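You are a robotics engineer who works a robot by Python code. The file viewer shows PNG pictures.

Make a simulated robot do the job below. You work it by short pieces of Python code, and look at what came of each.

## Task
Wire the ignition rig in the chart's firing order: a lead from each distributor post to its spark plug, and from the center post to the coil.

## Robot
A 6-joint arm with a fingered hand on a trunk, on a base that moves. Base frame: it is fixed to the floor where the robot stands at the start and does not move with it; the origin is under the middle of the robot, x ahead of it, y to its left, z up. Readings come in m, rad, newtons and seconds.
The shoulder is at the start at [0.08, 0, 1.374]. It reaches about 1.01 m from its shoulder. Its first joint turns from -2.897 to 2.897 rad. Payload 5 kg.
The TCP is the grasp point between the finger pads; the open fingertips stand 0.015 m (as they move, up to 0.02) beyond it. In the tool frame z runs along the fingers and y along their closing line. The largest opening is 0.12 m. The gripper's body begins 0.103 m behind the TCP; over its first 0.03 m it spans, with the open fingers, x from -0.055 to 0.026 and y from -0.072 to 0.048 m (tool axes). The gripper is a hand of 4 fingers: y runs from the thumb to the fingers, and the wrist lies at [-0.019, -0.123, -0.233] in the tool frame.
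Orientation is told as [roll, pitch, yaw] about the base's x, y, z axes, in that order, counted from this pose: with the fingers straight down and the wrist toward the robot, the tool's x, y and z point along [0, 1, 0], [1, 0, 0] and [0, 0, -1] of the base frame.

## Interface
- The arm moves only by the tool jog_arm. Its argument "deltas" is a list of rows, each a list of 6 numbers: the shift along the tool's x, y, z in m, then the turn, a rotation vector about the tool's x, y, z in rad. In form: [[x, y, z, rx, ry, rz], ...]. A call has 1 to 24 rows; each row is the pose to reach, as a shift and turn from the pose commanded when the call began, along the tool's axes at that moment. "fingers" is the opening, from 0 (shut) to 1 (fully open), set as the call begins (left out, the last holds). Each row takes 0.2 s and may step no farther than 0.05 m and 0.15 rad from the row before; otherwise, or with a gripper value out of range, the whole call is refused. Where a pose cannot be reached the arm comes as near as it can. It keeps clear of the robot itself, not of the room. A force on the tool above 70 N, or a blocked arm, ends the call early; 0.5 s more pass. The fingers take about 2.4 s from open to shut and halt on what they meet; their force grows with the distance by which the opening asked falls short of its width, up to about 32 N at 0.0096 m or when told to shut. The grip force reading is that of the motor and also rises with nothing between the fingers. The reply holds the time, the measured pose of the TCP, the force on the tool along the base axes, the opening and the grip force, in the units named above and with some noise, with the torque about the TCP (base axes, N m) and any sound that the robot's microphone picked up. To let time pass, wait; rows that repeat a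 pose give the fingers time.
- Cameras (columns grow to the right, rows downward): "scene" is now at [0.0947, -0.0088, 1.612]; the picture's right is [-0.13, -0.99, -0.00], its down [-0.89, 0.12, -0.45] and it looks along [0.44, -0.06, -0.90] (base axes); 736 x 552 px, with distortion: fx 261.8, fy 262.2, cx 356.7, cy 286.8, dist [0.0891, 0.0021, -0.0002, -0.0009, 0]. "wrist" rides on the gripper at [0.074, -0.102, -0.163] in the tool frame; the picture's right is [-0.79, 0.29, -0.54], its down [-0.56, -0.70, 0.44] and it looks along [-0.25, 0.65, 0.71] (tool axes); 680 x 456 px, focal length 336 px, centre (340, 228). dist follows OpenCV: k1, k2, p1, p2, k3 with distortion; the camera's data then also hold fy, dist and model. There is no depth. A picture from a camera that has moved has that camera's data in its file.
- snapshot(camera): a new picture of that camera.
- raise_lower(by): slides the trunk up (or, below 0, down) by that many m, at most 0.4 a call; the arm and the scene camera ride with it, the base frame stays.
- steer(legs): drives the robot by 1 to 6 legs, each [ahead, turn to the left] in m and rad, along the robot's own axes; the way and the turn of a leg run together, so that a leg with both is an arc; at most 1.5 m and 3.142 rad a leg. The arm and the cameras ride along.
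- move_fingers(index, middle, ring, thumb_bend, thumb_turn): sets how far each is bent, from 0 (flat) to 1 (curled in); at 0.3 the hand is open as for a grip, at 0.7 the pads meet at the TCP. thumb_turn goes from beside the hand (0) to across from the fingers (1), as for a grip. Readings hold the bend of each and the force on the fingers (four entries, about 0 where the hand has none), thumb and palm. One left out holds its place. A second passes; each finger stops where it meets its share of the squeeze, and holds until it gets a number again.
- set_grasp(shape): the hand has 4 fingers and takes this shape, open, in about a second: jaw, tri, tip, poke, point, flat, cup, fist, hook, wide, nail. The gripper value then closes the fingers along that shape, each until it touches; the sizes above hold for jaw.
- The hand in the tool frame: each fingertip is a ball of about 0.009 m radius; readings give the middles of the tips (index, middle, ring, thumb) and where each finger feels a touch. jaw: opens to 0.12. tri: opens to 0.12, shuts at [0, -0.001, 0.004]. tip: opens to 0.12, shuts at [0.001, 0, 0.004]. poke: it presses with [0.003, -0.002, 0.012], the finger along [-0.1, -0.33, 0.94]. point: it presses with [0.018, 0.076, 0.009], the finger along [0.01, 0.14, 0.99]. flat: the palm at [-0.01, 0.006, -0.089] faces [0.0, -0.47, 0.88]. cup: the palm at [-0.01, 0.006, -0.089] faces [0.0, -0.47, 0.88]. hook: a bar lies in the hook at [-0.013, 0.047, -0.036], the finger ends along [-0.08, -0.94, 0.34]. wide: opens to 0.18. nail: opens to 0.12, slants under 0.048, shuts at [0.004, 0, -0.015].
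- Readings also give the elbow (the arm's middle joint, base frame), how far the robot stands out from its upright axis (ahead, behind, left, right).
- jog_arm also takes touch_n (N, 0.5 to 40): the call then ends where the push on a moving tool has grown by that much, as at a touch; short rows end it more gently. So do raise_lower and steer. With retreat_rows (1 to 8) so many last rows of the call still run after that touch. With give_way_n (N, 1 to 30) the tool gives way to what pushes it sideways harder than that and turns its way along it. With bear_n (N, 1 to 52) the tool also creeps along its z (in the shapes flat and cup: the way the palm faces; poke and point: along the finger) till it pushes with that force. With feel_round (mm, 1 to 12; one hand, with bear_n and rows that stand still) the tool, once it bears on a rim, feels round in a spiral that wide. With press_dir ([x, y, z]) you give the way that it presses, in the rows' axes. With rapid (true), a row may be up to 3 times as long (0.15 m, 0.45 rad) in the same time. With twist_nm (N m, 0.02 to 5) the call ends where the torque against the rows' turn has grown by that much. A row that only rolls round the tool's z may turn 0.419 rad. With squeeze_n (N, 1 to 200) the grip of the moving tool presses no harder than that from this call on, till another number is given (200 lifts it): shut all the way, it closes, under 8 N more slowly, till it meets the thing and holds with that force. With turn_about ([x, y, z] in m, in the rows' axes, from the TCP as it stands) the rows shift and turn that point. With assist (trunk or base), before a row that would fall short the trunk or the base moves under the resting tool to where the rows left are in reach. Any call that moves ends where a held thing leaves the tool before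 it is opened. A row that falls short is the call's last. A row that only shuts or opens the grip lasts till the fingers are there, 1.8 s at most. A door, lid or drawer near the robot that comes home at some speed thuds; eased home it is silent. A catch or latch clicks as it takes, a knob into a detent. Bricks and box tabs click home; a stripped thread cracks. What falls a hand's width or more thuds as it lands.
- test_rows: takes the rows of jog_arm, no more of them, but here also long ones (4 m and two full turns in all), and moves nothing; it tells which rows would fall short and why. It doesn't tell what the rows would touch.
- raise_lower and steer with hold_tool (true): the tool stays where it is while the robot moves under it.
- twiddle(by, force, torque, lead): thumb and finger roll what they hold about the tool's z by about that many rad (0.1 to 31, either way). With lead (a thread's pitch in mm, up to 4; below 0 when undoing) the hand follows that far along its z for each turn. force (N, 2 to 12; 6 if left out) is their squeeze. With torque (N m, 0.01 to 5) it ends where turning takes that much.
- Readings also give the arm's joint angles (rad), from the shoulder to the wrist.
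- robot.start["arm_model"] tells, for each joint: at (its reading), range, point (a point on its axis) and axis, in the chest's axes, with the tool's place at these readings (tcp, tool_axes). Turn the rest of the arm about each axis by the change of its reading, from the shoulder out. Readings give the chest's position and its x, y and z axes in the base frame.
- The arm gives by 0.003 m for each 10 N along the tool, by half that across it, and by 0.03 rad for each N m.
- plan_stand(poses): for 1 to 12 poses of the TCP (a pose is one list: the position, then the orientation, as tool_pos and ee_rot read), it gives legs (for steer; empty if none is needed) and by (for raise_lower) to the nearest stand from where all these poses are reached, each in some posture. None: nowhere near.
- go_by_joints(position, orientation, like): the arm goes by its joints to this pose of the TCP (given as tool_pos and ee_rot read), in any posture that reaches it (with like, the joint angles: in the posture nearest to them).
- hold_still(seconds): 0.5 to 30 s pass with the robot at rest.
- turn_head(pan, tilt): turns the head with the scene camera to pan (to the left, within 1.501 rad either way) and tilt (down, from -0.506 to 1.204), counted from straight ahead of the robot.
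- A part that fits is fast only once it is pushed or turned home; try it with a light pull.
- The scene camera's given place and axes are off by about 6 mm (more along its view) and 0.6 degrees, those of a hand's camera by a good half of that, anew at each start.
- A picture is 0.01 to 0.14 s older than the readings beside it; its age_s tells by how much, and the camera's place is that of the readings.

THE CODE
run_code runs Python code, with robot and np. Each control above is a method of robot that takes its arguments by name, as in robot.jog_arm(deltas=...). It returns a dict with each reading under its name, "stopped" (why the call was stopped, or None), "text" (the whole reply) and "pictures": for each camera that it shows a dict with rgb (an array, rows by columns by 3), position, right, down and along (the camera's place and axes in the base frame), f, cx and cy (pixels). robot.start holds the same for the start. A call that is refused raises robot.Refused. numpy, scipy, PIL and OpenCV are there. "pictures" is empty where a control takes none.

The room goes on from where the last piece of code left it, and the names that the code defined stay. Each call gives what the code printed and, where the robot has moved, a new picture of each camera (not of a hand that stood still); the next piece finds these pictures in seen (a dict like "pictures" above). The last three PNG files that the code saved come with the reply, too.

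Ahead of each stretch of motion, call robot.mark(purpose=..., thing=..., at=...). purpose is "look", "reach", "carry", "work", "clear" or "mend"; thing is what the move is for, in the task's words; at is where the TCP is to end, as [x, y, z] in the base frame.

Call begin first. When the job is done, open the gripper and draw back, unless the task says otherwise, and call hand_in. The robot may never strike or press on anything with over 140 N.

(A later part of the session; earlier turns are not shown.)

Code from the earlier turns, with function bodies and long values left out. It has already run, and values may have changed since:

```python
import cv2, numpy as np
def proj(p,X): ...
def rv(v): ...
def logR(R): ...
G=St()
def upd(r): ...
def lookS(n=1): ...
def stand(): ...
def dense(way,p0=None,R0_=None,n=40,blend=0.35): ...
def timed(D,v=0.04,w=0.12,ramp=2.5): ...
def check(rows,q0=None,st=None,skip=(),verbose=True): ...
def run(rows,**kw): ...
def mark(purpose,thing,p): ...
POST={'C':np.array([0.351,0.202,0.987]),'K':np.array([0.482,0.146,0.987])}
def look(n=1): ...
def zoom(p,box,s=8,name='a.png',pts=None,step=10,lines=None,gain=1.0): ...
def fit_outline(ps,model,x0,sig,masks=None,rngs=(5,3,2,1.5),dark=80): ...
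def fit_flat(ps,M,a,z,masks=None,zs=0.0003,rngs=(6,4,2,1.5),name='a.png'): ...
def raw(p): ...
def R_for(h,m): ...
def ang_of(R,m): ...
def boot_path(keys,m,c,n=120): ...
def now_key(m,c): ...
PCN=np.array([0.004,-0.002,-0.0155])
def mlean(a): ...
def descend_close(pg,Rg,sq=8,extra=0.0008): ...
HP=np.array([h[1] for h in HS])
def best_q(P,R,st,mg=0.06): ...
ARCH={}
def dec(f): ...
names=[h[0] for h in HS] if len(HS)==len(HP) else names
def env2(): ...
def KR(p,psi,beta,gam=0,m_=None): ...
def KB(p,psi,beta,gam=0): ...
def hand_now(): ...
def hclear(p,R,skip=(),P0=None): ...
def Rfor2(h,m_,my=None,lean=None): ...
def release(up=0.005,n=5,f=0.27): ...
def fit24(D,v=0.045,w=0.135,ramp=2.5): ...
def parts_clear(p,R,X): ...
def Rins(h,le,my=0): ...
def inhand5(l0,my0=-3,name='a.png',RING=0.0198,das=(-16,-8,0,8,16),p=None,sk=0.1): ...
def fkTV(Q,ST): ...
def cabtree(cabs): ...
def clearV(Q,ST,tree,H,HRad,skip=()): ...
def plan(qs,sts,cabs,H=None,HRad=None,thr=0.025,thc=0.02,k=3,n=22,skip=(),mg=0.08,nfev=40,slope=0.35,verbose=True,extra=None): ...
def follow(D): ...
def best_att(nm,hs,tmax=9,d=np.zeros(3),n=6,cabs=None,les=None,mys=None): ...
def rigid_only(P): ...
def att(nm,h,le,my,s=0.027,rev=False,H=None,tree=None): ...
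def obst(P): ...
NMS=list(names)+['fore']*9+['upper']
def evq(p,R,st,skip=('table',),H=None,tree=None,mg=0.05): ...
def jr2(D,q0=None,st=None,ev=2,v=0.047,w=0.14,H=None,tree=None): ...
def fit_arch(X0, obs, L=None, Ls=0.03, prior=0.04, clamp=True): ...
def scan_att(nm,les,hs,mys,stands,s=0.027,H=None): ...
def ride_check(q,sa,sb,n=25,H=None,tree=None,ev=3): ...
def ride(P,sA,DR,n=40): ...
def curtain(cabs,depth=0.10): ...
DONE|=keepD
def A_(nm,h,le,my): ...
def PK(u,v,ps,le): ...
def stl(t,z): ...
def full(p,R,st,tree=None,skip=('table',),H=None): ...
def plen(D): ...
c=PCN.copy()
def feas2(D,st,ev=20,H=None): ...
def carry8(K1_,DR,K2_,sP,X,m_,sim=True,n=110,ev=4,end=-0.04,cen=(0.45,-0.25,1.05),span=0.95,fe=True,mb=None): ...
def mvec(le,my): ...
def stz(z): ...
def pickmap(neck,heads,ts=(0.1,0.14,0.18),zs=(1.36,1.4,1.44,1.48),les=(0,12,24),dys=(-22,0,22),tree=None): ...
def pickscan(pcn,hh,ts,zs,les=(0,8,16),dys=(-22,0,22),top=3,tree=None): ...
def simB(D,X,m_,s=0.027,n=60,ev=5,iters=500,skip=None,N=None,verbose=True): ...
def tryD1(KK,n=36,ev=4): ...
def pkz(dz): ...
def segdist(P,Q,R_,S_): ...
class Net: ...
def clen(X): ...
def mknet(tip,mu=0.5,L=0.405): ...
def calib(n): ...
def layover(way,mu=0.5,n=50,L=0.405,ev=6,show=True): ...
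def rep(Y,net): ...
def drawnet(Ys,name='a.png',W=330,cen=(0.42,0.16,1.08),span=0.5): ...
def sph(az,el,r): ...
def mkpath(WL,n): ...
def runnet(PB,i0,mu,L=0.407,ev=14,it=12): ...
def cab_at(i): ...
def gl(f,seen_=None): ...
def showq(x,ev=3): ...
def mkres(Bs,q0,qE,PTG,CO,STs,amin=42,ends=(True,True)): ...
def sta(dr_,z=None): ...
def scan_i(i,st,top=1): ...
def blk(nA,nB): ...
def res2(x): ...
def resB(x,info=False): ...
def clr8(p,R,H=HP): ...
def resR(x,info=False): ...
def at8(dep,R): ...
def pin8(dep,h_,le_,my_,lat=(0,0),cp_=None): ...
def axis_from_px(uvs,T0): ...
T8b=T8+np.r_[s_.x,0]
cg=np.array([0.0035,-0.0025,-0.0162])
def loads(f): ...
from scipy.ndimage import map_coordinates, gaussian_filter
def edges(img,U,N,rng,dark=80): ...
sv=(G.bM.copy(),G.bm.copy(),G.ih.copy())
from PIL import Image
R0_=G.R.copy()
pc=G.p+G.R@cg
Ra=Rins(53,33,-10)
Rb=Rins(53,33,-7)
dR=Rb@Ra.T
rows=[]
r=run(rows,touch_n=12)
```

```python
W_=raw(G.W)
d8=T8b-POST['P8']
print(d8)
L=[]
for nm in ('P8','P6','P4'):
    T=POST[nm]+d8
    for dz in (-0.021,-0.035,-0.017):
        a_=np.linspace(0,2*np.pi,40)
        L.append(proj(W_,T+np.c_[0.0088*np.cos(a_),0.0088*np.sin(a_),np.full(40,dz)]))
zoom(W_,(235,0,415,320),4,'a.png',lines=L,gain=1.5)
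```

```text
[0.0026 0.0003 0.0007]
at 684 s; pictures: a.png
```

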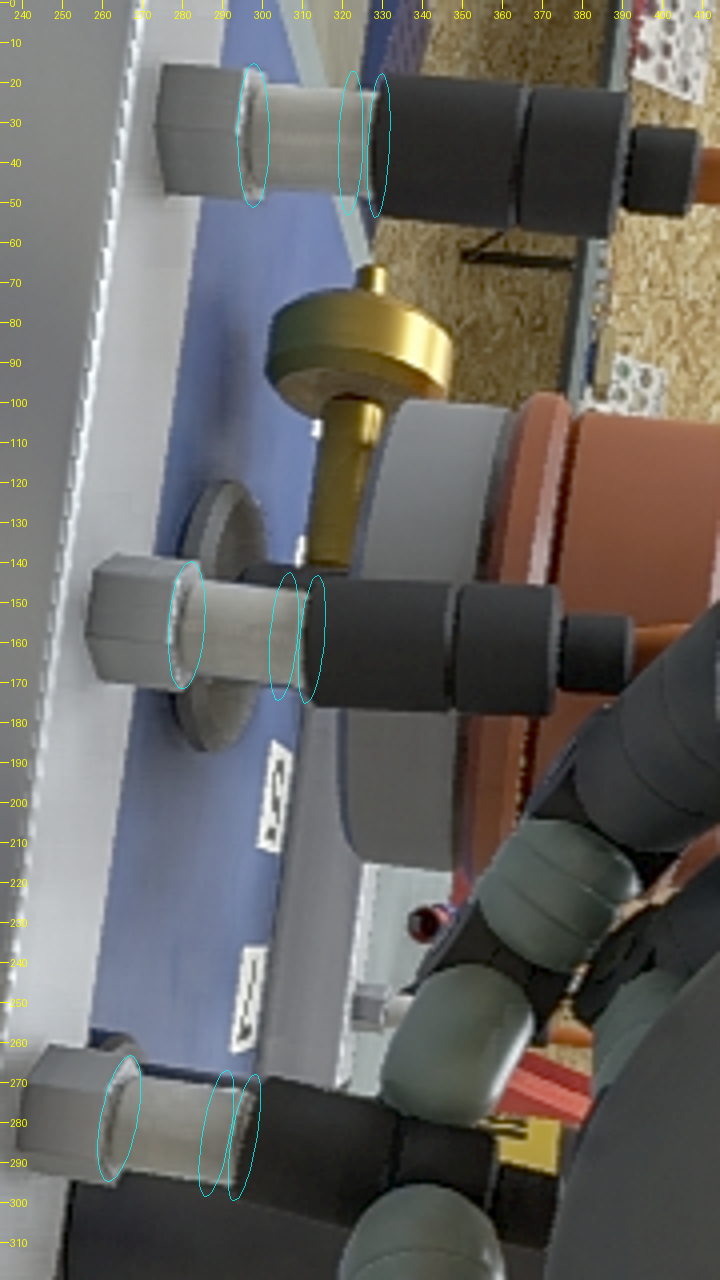

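```python
R0_=G.R.copy(); pc=G.p+G.R@cg
dR=Rins(53,33,-4.5)@Rins(53,33,-7).T
rows=[]
for k in range(1,3):
    t=k/2
    R=rv(logR(dR)*t)@R0_
    c_=pc+np.array([-0.0005,0.0012,-0.002])*t
    rows.append((c_-R@cg,R))
r=run(rows,touch_n=8)
print(r.get('heard'), r['finger forces'])
look(2)
print((G.p+G.R@cg-T8b-[0,0,0.029]).round(4))
W_=raw(G.W); L=[]
for nm in ('P8','P6','P4'):
    T=POST[nm]+d8
    for dz in (-0.035,-0.017):
        a_=np.linspace(0,2*np.pi,40)
        L.append(proj(W_,T+np.c_[0.0088*np.cos(a_),0.0088*np.sin(a_),np.full(40,dz)]))
zoom(W_,(235,120,415,320),5,'a.png',lines=L,gain=1.5)
```

```text
t 685.0 p [0.4546 0.0621 0.9096] F [ 1.8 -5.8 23.7] w 0.0079 grip 29.6 stop None {'touch': [[0.0019, 0.0057, -0.0094], None, None, [0.0032, -0.0103, -0.008]]}
None [36.9, 0.0, 0.0, 0.0, 32.5, 0.0]
[-0.003  -0.0015 -0.0206]
at 685 s; pictures: scene, wrist, a.png
```

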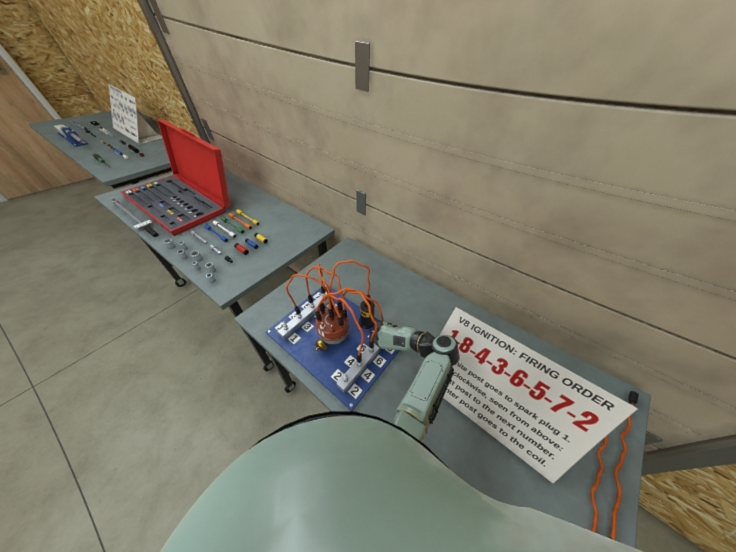

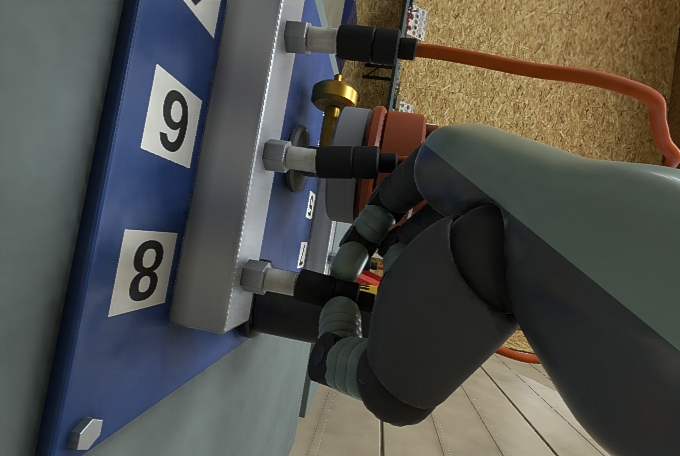

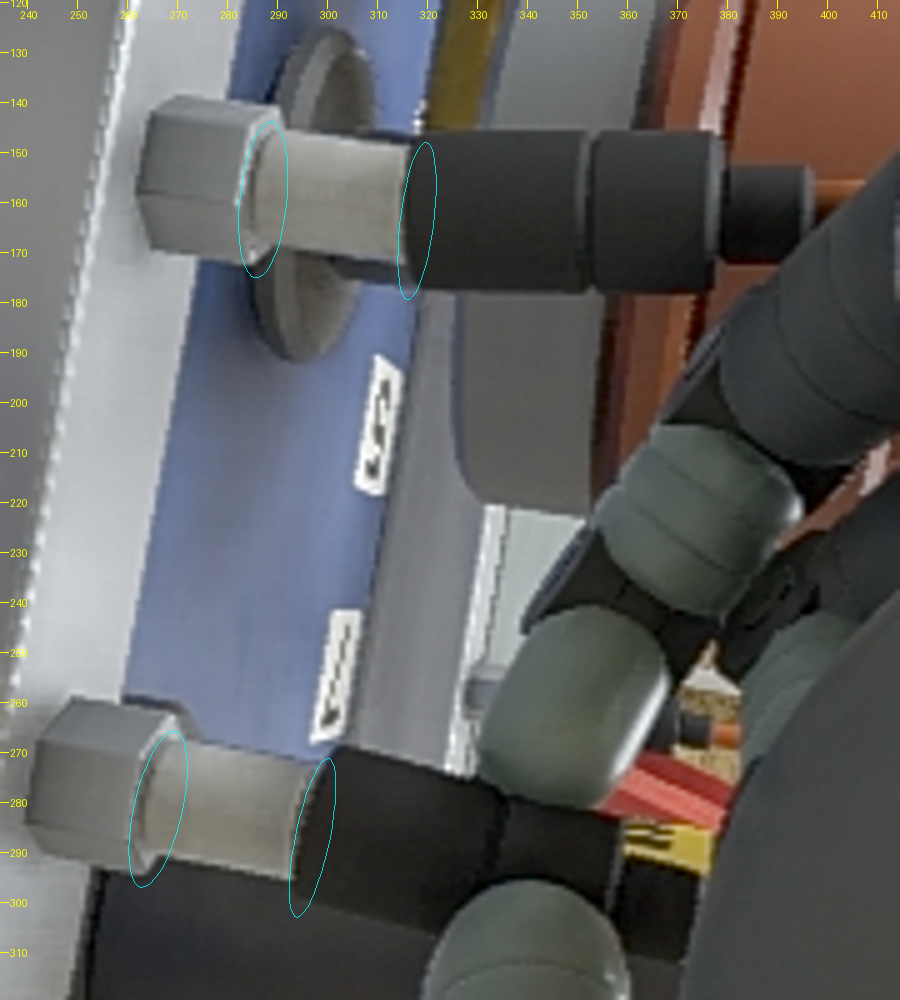

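```python
DONE.add('P8')
mark('clear','lead on spark plug 8',G.p+[0,0,0.01])
r=release(0.010,4,0.21)
print(r.get('heard'), r['finger forces'])
lookS() if lookS.__code__.co_argcount==0 or lookS.__defaults__ else lookS(2)
zoom(G.W,(235,120,415,320),5,'a.png',gain=1.5)
zoom(G.S,(255,245,415,410),6,'b.png',gain=1.0)
print(dec(lookS)); print(dec(fit_arch)); print(dec(curtain)); print(dec(cabtree)); print(ARCH.keys() if isinstance(ARCH,dict) else type(ARCH))
```

```text
t 686.2 p [0.4551 0.0667 0.9086] F [ 5.7 -0.6  0. ] w 0.0285 grip 0.0 stop None {'touch': [[0.0167, 0.0554, -0.0606], None, None, None]}
None [3.6, 0.1, 0.0, 0.1, 0.0, 0.0]
(n) ims=[]; L28:; i=next(range(n)); r=robot.snapshot(camera='scene'); P=toT(r['pictures']['scene']); ims.append(P['rgb'].astype(float)); goto 28; L186:; P['rgb']=np.mean(ims,0).round().astype('u1'); G.S=P; return P
(X0,obs,L,Ls,prior,clamp) n=len(X0); B=bsp(9,n); C0=np.linalg.lstsq(B,X0,rcond=None)[0]; C0[0]=X0[0]; C0[-1]=X0[-1]; mk=fn{(x) return (B@np.r_[[[C0[0]],x.reshape(-1,3),[C0[-1]]]])}; res=fn{(x) X=mk(x); l=np.linalg.norm(np.diff(X,axis=0),axis=1); if TRUE L goto 206; L206:; o=[((l-l.mean())/0.001),[((l.sum()-0.39)/Ls)],(((X-X0)/prior).ravel()/3),(np.diff(X,2,axis=0).ravel()/0.003)]; if FALSE clamp goto 422; o.append(((X[1]-X[0])[:2]/0.002)); L422:; L426:; P=next(obs)#0; U=#1; sg=#2; o.append((seg_dist(np.array(U,float),proj(P,X))/sg)); goto 426; L566:; return np.concatenate(o)}; s=least_squares(res,C0[1:-1].ravel(),x_scale=0.01); X=mk(s.x); return [X,np.linalg.norm(np.diff(X,axis=0),axis=1).sum(),s.cost]
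(cabs,depth) P=[]; L10:; X=next(cabs); L94:; a=next(zip(X[:-1],X[1:]))#0; b=#1; yield np.linspace(a,b,3); goto 94; L152:; Xd=np.concatenate([]); L224:; dz=next(np.arange(0,(depth+1e-06),0.01)); Y=(Xd-[0,0,dz]); if FALSE dz goto 308; goto 310; L308:; L310:; None(Y[(Y[[:,2]]>0.95)]); goto 224; L324:; goto 10; L332:; return cKDTree(np.concatenate(P)); b=?; a=?
(cabs) L60:; X=next(cabs); L144:; a=next(zip(X[:-1],X[1:]))#0; b=#1; yield np.linspace(a,b,5); goto 144; L202:; yield np.concatenate([]); goto 60; L226:; return cKDTree(np.concatenate([])); b=?; a=?
dict_keys(['P6D4', 'P3D3', 'P5D5', 'KC', 'P7D6', 'P4D2'])
at 686 s; pictures: scene, wrist, a.png, b.png
```

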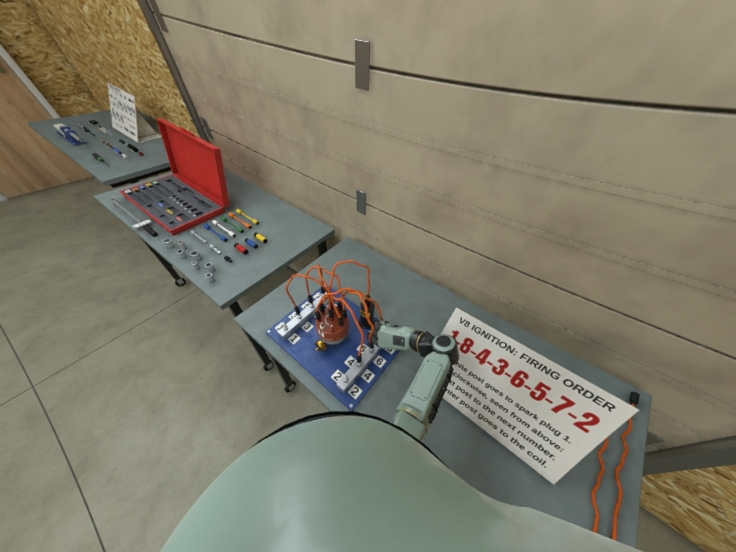

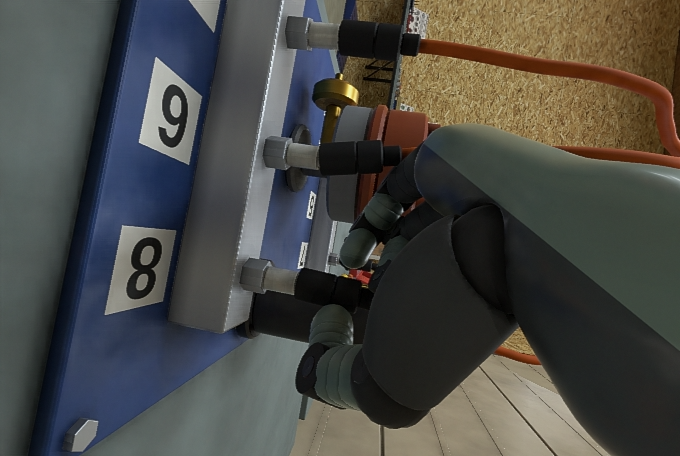

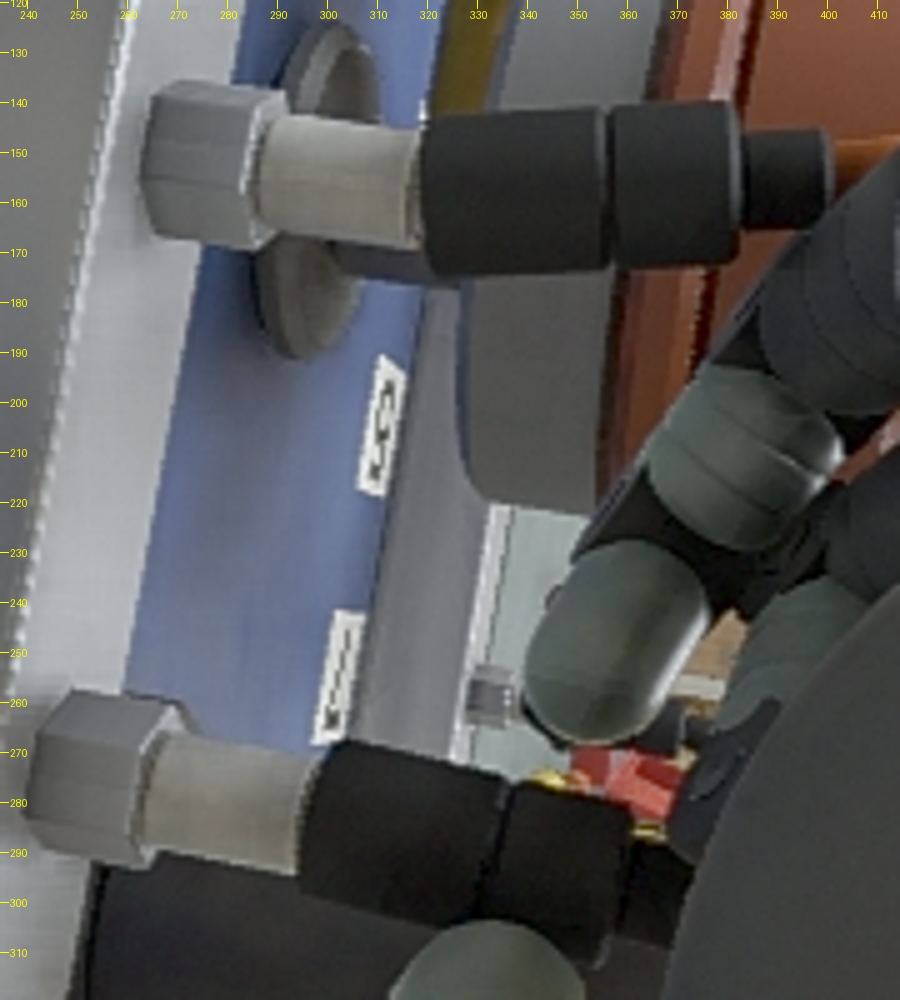

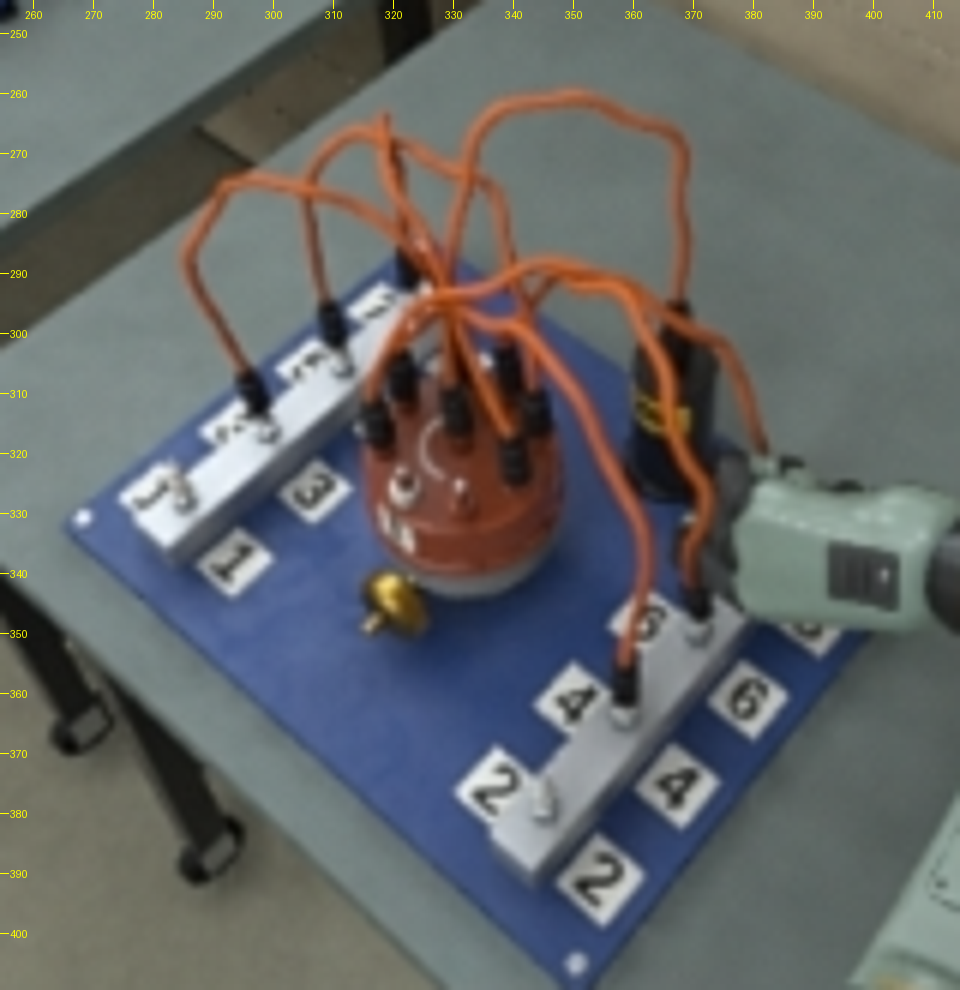

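```python
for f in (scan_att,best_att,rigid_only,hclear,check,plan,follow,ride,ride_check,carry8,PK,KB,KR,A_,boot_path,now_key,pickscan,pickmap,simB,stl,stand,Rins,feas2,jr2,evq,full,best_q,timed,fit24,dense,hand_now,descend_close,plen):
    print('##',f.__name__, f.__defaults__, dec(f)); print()
```

```text
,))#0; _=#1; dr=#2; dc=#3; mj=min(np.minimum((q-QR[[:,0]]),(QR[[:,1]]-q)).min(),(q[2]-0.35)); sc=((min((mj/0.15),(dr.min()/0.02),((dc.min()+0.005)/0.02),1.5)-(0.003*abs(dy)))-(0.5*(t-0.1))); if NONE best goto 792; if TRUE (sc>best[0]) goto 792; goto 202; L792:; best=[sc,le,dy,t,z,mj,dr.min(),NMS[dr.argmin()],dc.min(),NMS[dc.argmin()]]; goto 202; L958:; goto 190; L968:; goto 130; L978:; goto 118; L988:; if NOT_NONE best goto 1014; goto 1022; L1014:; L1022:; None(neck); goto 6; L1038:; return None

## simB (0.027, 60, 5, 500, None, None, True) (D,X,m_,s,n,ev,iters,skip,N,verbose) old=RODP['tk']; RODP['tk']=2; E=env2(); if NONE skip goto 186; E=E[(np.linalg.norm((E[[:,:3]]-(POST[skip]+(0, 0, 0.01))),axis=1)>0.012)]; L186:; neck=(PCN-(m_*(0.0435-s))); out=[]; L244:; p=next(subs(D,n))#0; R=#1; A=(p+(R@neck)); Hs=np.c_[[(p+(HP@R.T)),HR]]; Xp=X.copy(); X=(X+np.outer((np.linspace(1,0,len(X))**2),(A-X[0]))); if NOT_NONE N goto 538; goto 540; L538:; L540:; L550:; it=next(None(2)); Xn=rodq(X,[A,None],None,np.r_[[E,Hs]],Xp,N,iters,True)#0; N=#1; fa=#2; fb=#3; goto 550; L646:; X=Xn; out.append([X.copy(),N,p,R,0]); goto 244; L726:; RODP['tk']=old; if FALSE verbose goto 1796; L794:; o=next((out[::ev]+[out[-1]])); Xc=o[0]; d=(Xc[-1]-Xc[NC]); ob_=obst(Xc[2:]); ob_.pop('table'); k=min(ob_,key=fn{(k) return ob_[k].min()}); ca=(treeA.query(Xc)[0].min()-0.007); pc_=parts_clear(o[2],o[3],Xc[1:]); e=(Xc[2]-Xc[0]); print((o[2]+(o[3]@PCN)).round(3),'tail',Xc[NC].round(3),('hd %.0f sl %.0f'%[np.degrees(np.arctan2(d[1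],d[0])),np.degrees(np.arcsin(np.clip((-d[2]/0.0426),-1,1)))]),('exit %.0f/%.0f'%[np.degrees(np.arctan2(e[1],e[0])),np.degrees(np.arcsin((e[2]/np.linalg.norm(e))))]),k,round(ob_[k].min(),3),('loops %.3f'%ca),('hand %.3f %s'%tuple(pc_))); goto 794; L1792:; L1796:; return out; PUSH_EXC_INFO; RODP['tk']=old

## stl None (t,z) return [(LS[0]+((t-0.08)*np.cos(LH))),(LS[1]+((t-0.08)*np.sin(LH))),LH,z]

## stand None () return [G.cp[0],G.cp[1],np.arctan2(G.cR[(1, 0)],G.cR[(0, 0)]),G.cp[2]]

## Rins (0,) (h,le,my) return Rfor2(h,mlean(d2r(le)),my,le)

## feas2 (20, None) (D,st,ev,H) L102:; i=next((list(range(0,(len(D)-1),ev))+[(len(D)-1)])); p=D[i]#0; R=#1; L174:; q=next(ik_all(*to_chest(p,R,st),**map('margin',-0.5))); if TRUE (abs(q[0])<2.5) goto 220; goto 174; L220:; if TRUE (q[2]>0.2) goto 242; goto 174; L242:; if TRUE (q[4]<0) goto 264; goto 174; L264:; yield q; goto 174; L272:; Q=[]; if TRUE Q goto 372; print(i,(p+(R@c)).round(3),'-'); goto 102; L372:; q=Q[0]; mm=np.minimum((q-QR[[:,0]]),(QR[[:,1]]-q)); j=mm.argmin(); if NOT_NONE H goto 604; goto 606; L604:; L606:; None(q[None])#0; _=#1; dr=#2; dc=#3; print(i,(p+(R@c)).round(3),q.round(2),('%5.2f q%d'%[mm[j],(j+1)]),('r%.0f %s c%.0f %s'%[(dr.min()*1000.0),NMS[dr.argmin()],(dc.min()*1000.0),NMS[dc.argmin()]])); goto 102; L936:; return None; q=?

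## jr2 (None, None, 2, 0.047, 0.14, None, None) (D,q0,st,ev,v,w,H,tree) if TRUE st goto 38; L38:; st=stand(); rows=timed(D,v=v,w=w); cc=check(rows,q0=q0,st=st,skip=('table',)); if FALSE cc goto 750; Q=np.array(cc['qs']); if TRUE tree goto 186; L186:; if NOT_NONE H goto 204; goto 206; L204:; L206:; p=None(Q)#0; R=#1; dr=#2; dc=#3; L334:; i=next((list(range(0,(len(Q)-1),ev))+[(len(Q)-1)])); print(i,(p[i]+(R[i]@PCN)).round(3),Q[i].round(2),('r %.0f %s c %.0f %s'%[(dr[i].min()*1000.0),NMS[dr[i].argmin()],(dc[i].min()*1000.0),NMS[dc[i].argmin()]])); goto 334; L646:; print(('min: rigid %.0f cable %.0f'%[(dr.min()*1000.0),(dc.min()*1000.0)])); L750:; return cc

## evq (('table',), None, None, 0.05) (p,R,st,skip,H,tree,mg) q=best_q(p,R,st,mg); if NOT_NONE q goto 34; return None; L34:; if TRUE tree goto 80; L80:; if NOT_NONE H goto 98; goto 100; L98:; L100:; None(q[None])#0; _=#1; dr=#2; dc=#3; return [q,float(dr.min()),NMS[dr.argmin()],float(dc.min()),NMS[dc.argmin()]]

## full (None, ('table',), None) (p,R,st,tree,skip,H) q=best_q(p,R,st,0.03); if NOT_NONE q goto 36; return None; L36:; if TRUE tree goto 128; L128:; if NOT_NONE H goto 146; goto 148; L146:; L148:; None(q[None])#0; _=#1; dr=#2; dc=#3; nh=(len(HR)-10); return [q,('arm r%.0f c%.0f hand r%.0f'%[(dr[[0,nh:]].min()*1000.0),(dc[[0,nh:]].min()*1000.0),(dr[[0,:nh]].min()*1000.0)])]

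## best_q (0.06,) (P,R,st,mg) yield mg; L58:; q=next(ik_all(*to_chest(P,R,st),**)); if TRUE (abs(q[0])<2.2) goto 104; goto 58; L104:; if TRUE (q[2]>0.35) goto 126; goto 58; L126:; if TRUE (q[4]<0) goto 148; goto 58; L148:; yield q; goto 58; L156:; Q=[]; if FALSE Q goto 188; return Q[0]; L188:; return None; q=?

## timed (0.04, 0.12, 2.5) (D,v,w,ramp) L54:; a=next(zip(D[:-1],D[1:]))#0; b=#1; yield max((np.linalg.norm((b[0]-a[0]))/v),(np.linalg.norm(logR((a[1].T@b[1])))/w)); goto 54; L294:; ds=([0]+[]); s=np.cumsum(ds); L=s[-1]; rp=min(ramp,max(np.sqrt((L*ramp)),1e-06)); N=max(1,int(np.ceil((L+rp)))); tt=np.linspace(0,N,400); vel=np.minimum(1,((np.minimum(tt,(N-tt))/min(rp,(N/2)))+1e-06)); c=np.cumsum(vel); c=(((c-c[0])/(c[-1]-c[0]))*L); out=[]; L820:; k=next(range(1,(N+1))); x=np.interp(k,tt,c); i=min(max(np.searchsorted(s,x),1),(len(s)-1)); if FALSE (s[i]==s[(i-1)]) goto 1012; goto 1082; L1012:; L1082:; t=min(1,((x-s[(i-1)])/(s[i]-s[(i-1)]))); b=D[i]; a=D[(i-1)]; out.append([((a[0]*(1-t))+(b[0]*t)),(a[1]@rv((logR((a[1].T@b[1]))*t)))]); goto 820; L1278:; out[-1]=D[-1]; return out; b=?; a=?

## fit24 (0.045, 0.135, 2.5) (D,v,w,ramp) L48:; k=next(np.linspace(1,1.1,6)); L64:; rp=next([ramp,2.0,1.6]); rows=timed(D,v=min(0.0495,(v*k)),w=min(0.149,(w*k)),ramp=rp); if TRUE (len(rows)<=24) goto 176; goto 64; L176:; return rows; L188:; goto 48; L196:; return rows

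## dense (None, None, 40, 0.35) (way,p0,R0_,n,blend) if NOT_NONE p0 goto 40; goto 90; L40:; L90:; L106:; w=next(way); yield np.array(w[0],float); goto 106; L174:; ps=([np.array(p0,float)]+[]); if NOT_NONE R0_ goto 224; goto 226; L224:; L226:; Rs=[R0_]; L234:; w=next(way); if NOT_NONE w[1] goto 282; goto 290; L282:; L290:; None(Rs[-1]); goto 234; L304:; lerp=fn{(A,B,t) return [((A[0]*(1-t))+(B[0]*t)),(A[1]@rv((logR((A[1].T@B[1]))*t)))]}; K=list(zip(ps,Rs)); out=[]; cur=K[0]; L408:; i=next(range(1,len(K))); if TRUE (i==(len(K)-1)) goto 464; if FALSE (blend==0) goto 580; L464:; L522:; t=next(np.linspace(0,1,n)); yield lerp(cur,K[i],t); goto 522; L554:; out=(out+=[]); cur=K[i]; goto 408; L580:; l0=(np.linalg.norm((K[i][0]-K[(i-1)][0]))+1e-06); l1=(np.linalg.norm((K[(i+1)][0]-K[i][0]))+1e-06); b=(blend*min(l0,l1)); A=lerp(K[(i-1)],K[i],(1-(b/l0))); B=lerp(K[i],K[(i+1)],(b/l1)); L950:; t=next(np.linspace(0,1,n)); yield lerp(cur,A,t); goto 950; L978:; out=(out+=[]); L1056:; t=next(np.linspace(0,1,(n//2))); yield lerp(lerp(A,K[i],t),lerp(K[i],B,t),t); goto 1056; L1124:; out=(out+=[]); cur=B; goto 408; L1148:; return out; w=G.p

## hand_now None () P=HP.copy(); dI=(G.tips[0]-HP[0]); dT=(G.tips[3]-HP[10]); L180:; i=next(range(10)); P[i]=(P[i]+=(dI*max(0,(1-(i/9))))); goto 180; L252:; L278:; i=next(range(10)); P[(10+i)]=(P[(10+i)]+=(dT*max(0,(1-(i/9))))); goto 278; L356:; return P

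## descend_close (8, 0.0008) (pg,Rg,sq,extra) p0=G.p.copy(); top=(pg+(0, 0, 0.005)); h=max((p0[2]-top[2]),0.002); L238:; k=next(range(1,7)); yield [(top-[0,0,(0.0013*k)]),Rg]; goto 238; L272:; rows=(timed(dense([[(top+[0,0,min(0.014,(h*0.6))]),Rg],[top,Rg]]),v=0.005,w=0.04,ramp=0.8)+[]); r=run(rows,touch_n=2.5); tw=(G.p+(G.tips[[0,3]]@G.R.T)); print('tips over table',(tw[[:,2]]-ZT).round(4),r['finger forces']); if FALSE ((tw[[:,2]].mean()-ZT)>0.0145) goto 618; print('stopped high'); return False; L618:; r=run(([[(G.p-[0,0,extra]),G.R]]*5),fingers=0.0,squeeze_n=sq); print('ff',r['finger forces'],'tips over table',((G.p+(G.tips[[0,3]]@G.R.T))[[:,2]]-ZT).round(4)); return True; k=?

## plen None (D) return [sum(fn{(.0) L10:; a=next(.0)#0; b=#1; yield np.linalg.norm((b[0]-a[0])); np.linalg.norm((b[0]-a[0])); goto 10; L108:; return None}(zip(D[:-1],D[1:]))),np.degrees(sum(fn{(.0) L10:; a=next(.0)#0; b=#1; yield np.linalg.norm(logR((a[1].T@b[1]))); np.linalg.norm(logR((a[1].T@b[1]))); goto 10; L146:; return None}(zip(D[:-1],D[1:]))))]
at 686 s; pictures: none, as the robot has not moved
```

```python
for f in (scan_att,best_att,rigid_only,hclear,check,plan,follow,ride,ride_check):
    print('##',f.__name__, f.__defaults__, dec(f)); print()
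```

```text
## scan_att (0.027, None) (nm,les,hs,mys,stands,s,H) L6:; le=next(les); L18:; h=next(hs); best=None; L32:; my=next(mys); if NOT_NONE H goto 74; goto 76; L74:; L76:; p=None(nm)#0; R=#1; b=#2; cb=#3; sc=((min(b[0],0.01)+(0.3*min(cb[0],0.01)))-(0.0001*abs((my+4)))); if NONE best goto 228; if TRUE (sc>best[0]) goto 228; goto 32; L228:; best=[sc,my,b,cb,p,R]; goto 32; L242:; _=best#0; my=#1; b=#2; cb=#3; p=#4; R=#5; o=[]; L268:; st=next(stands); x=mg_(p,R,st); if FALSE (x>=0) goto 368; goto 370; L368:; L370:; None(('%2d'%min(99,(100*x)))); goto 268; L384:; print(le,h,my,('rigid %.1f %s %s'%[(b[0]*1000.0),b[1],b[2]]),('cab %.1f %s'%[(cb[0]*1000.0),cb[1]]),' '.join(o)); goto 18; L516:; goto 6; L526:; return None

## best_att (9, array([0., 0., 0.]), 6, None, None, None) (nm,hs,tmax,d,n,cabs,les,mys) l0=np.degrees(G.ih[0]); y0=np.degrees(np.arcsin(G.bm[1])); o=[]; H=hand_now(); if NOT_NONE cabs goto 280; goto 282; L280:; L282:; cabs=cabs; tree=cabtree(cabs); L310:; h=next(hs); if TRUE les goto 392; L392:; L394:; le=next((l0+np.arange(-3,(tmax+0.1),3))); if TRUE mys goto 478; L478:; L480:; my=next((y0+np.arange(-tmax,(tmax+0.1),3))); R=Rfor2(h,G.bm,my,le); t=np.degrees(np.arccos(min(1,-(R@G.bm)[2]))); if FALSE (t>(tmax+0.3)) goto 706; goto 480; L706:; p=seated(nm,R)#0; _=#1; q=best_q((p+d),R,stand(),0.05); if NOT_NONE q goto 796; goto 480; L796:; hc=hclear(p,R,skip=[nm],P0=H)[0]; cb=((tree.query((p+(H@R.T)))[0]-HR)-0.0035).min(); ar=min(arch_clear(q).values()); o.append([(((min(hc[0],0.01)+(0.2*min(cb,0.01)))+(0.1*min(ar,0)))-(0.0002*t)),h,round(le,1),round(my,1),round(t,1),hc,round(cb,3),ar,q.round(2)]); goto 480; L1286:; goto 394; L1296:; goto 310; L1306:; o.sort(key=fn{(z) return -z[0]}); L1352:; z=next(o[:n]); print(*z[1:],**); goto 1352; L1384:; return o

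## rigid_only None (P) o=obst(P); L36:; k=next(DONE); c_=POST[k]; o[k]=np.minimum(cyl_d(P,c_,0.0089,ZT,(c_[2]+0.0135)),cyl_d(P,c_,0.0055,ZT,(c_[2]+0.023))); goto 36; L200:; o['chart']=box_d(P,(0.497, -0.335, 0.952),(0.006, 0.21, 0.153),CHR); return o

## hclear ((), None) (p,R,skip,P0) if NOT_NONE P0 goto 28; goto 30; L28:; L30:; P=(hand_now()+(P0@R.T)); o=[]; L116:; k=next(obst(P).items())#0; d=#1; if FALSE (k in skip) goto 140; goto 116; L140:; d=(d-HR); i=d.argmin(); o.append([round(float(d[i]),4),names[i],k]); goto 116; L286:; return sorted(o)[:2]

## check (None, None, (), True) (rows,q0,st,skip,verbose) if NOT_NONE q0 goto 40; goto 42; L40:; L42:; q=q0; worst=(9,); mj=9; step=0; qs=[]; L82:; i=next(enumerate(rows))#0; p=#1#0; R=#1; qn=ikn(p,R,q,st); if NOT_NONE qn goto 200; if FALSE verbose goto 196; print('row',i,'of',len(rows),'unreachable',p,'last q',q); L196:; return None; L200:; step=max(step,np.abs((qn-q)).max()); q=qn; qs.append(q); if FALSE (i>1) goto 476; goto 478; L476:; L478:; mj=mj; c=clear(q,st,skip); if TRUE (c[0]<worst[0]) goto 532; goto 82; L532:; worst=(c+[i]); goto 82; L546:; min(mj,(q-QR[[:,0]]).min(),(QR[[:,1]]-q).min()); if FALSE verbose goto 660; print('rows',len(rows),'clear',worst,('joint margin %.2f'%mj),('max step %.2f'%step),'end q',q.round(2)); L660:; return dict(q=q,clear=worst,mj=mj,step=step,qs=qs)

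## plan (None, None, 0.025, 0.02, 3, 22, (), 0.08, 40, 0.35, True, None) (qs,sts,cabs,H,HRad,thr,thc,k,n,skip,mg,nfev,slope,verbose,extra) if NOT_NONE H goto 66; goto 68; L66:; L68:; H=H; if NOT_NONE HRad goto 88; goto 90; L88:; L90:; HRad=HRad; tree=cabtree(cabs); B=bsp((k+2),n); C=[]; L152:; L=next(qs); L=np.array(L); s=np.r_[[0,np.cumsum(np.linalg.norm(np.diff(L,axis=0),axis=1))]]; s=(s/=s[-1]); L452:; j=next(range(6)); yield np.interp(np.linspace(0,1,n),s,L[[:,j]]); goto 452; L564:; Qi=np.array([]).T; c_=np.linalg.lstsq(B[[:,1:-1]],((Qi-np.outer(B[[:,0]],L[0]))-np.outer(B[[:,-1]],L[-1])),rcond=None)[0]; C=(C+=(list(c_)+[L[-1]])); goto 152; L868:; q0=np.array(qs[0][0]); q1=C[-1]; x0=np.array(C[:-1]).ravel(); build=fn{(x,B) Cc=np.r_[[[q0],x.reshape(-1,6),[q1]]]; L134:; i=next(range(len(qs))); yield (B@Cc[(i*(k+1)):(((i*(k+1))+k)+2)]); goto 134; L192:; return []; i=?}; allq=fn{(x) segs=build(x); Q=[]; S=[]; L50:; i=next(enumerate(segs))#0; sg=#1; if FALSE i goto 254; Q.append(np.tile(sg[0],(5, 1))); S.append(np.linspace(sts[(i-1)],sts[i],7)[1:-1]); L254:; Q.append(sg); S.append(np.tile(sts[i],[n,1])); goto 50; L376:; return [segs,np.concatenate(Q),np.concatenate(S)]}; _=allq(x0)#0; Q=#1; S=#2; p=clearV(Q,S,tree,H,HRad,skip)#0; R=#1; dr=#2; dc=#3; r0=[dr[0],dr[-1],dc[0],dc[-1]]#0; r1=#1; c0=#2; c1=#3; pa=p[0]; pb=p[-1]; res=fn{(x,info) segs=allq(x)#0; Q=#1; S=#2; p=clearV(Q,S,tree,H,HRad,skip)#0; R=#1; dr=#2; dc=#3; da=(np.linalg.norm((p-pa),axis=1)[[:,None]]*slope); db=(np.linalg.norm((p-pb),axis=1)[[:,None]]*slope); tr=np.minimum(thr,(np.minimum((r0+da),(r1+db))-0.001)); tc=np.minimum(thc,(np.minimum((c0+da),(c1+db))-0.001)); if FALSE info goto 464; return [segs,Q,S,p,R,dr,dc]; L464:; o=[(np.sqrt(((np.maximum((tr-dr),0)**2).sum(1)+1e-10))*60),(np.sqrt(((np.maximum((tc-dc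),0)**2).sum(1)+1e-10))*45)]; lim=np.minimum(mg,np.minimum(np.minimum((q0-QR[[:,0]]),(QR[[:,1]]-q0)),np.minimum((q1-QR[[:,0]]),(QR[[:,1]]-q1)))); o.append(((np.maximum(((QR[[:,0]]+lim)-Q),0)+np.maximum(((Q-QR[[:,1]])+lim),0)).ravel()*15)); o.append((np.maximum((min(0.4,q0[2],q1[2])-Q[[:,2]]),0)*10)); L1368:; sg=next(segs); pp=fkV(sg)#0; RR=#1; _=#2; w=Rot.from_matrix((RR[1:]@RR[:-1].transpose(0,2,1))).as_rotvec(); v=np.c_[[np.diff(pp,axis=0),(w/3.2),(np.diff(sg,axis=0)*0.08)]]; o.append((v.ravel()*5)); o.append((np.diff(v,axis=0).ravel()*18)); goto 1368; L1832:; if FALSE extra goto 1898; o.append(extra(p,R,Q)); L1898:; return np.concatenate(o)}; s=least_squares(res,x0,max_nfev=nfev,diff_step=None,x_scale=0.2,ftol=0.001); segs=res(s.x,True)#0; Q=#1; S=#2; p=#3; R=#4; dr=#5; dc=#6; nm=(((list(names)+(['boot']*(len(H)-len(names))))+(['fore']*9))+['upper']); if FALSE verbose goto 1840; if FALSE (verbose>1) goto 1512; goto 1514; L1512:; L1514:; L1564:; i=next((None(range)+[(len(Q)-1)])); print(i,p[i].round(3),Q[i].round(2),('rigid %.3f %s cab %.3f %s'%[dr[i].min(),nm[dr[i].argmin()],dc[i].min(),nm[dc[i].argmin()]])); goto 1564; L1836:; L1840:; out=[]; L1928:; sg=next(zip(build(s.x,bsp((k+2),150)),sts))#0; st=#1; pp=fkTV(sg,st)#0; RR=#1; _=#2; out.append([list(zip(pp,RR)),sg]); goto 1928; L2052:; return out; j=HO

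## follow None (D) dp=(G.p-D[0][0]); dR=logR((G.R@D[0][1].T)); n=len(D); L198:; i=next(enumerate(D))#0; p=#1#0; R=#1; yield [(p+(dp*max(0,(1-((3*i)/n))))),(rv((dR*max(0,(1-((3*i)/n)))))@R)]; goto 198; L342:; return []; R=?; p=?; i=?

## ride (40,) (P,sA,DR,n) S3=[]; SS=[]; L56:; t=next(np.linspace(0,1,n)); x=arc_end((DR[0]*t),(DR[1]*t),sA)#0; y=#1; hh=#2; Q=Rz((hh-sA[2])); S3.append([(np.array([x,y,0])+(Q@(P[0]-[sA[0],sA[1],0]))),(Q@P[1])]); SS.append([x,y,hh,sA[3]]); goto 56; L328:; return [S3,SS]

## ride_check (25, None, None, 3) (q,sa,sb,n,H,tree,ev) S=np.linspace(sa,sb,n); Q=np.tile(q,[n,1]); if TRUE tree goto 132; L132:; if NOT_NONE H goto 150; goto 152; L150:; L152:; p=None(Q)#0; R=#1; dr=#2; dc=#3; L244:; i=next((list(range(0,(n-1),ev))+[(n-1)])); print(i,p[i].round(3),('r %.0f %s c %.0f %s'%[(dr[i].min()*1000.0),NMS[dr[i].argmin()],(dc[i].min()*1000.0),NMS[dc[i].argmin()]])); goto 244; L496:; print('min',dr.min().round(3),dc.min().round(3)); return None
at 686 s; pictures: none, as the robot has not moved
```

```python
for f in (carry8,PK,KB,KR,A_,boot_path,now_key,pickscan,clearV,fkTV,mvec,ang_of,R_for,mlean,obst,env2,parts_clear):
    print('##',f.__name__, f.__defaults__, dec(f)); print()
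print(PCN, c, len(HP), names, NMS[-12:])
```

```text
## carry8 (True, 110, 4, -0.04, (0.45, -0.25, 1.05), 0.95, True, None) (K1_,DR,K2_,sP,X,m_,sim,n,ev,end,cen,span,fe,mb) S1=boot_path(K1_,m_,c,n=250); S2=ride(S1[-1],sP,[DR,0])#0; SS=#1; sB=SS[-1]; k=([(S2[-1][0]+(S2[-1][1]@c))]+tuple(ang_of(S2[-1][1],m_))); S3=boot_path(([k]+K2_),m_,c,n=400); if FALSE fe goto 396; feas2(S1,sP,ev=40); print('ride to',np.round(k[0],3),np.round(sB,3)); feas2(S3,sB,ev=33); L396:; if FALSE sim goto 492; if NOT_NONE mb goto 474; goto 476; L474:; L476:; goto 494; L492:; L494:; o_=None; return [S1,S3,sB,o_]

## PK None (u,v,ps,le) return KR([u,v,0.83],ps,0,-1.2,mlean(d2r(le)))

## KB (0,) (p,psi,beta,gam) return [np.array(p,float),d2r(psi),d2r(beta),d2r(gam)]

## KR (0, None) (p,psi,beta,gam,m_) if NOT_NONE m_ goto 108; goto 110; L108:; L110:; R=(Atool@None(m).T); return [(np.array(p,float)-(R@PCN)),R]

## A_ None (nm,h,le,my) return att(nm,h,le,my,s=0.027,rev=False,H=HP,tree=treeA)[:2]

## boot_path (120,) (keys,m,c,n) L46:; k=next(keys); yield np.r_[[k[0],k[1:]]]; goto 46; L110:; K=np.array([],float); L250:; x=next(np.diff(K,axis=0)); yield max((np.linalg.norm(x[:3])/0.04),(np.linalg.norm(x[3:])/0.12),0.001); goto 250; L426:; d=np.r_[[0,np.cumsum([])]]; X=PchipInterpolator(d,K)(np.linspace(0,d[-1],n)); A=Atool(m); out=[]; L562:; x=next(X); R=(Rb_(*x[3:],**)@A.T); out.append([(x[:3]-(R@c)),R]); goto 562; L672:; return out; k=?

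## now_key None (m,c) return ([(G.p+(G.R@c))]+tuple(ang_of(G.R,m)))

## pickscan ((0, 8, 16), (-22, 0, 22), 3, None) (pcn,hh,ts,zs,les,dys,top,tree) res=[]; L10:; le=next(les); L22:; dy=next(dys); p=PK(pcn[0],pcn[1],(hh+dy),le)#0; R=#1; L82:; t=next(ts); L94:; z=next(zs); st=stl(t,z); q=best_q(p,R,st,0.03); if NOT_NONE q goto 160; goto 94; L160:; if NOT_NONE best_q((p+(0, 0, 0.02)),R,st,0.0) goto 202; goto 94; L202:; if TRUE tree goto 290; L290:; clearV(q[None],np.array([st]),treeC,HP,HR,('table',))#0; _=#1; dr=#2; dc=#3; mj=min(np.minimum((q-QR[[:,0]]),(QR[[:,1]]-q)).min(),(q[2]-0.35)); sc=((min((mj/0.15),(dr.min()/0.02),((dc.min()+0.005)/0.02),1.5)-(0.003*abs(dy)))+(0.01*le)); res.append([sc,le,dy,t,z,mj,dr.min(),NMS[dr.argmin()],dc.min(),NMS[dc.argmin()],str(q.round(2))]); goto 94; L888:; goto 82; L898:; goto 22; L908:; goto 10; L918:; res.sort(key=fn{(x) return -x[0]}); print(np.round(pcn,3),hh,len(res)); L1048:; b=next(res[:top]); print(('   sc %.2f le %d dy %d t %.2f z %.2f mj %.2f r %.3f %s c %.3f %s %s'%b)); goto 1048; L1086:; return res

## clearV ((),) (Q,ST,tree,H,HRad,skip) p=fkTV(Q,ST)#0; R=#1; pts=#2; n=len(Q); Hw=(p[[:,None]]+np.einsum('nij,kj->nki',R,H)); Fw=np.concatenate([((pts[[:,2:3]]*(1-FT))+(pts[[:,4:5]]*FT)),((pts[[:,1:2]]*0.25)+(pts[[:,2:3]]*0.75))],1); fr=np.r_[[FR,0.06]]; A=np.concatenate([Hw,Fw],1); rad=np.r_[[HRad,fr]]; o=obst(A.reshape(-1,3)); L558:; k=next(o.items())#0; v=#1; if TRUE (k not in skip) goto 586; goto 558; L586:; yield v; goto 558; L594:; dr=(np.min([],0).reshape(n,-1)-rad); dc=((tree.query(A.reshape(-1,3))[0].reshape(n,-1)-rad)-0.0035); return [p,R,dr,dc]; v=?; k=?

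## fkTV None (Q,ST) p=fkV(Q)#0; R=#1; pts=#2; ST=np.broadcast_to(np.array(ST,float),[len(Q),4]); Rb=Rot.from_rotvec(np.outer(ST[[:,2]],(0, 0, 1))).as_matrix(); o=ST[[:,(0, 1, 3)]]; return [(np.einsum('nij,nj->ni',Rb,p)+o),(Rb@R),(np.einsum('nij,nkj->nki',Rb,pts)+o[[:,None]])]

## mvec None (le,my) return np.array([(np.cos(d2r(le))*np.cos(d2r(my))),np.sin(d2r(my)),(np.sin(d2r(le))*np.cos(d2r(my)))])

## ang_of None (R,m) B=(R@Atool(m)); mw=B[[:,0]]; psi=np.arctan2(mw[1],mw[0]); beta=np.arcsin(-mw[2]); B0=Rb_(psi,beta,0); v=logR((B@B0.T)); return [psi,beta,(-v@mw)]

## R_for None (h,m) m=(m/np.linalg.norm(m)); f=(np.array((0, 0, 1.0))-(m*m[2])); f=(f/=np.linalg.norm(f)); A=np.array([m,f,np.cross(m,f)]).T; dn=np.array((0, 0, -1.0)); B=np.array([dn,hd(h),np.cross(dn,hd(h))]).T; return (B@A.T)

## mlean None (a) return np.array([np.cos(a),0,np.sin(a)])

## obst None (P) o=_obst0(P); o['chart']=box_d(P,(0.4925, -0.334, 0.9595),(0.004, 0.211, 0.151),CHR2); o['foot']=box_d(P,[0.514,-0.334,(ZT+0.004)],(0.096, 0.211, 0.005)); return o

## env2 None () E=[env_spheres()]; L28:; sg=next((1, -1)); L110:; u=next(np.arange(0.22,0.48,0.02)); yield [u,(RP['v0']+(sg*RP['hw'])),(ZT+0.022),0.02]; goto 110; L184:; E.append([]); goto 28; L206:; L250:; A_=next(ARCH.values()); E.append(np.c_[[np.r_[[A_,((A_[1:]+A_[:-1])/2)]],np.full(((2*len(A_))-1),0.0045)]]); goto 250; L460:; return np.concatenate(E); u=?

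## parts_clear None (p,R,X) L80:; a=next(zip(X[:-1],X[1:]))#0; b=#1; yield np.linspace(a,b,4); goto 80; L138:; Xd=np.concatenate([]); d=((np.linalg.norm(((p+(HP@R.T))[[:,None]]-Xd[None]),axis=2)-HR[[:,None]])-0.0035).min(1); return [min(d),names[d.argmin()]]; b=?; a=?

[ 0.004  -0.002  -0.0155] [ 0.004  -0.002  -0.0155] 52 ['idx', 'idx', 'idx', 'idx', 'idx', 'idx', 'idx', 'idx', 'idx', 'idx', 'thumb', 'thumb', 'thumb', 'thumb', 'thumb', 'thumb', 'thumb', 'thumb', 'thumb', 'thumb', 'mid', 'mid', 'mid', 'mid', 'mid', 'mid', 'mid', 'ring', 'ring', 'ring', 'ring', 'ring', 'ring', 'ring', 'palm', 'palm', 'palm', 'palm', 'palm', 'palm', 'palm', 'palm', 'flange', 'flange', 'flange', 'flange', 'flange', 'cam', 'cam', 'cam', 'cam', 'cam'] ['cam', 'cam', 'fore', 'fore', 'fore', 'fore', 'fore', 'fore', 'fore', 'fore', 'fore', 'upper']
at 686 s; pictures: none, as the robot has not moved
```

```python
lookS(3); look(2)
S_=G.S
X0,_=mkpath([POST['D1']+(0,0,0.027),(0.325,0.228,1.075),(0.365,0.19,1.11),(0.43,0.16,1.10),(0.475,0.10,1.03),POST['P8']+(0,0,0.027)],len(ARCH['P6D4']))
U7=[(316.5,309),(319,302),(323,296),(328,293.5),(335,293),(341,290.5),(347,290),(354,292),(366,297),(371,300),(375,301.5),(379,309),(382,319)]
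L=[proj(S_,X) for X in ARCH.values()]
zoom(S_,(275,250,405,380),8,'b.png',lines=L,pts=np.array(U7))
zoom(S_,(275,250,405,380),8,'a.png')
for k,X in ARCH.items(): print(k,X[::4].round(3).tolist())
```

```text
P6D4 [[0.377, 0.051, 0.931], [0.379, 0.038, 0.999], [0.384, 0.034, 1.068], [0.405, 0.072, 1.12], [0.412, 0.138, 1.12], [0.401, 0.185, 1.072], [0.388, 0.208, 1.007]]
P3D3 [[0.308, 0.366, 0.931], [0.296, 0.369, 1.0], [0.289, 0.363, 1.068], [0.308, 0.332, 1.125], [0.341, 0.274, 1.129], [0.367, 0.241, 1.077], [0.375, 0.24, 1.008]]
P5D5 [[0.378, 0.366, 0.931], [0.377, 0.371, 1.001], [0.384, 0.361, 1.069], [0.391, 0.312, 1.115], [0.407, 0.245, 1.115], [0.399, 0.197, 1.07], [0.375, 0.176, 1.008]]
KC [[0.481, 0.154, 1.003], [0.493, 0.155, 1.072], [0.486, 0.168, 1.137], [0.44, 0.205, 1.172], [0.387, 0.228, 1.143], [0.356, 0.219, 1.082], [0.343, 0.208, 1.014]]
P7D6 [[0.448, 0.366, 0.931], [0.451, 0.364, 1.001], [0.441, 0.349, 1.067], [0.402, 0.313, 1.109], [0.366, 0.256, 1.105], [0.349, 0.203, 1.064], [0.343, 0.162, 1.008]]
P4D2 [[0.308, 0.051, 0.931], [0.314, 0.041, 1.0], [0.318, 0.053, 1.067], [0.329, 0.103, 1.112], [0.343, 0.169, 1.111], [0.346, 0.224, 1.07], [0.343, 0.254, 1.008]]
at 686 s; pictures: b.png, a.png
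```

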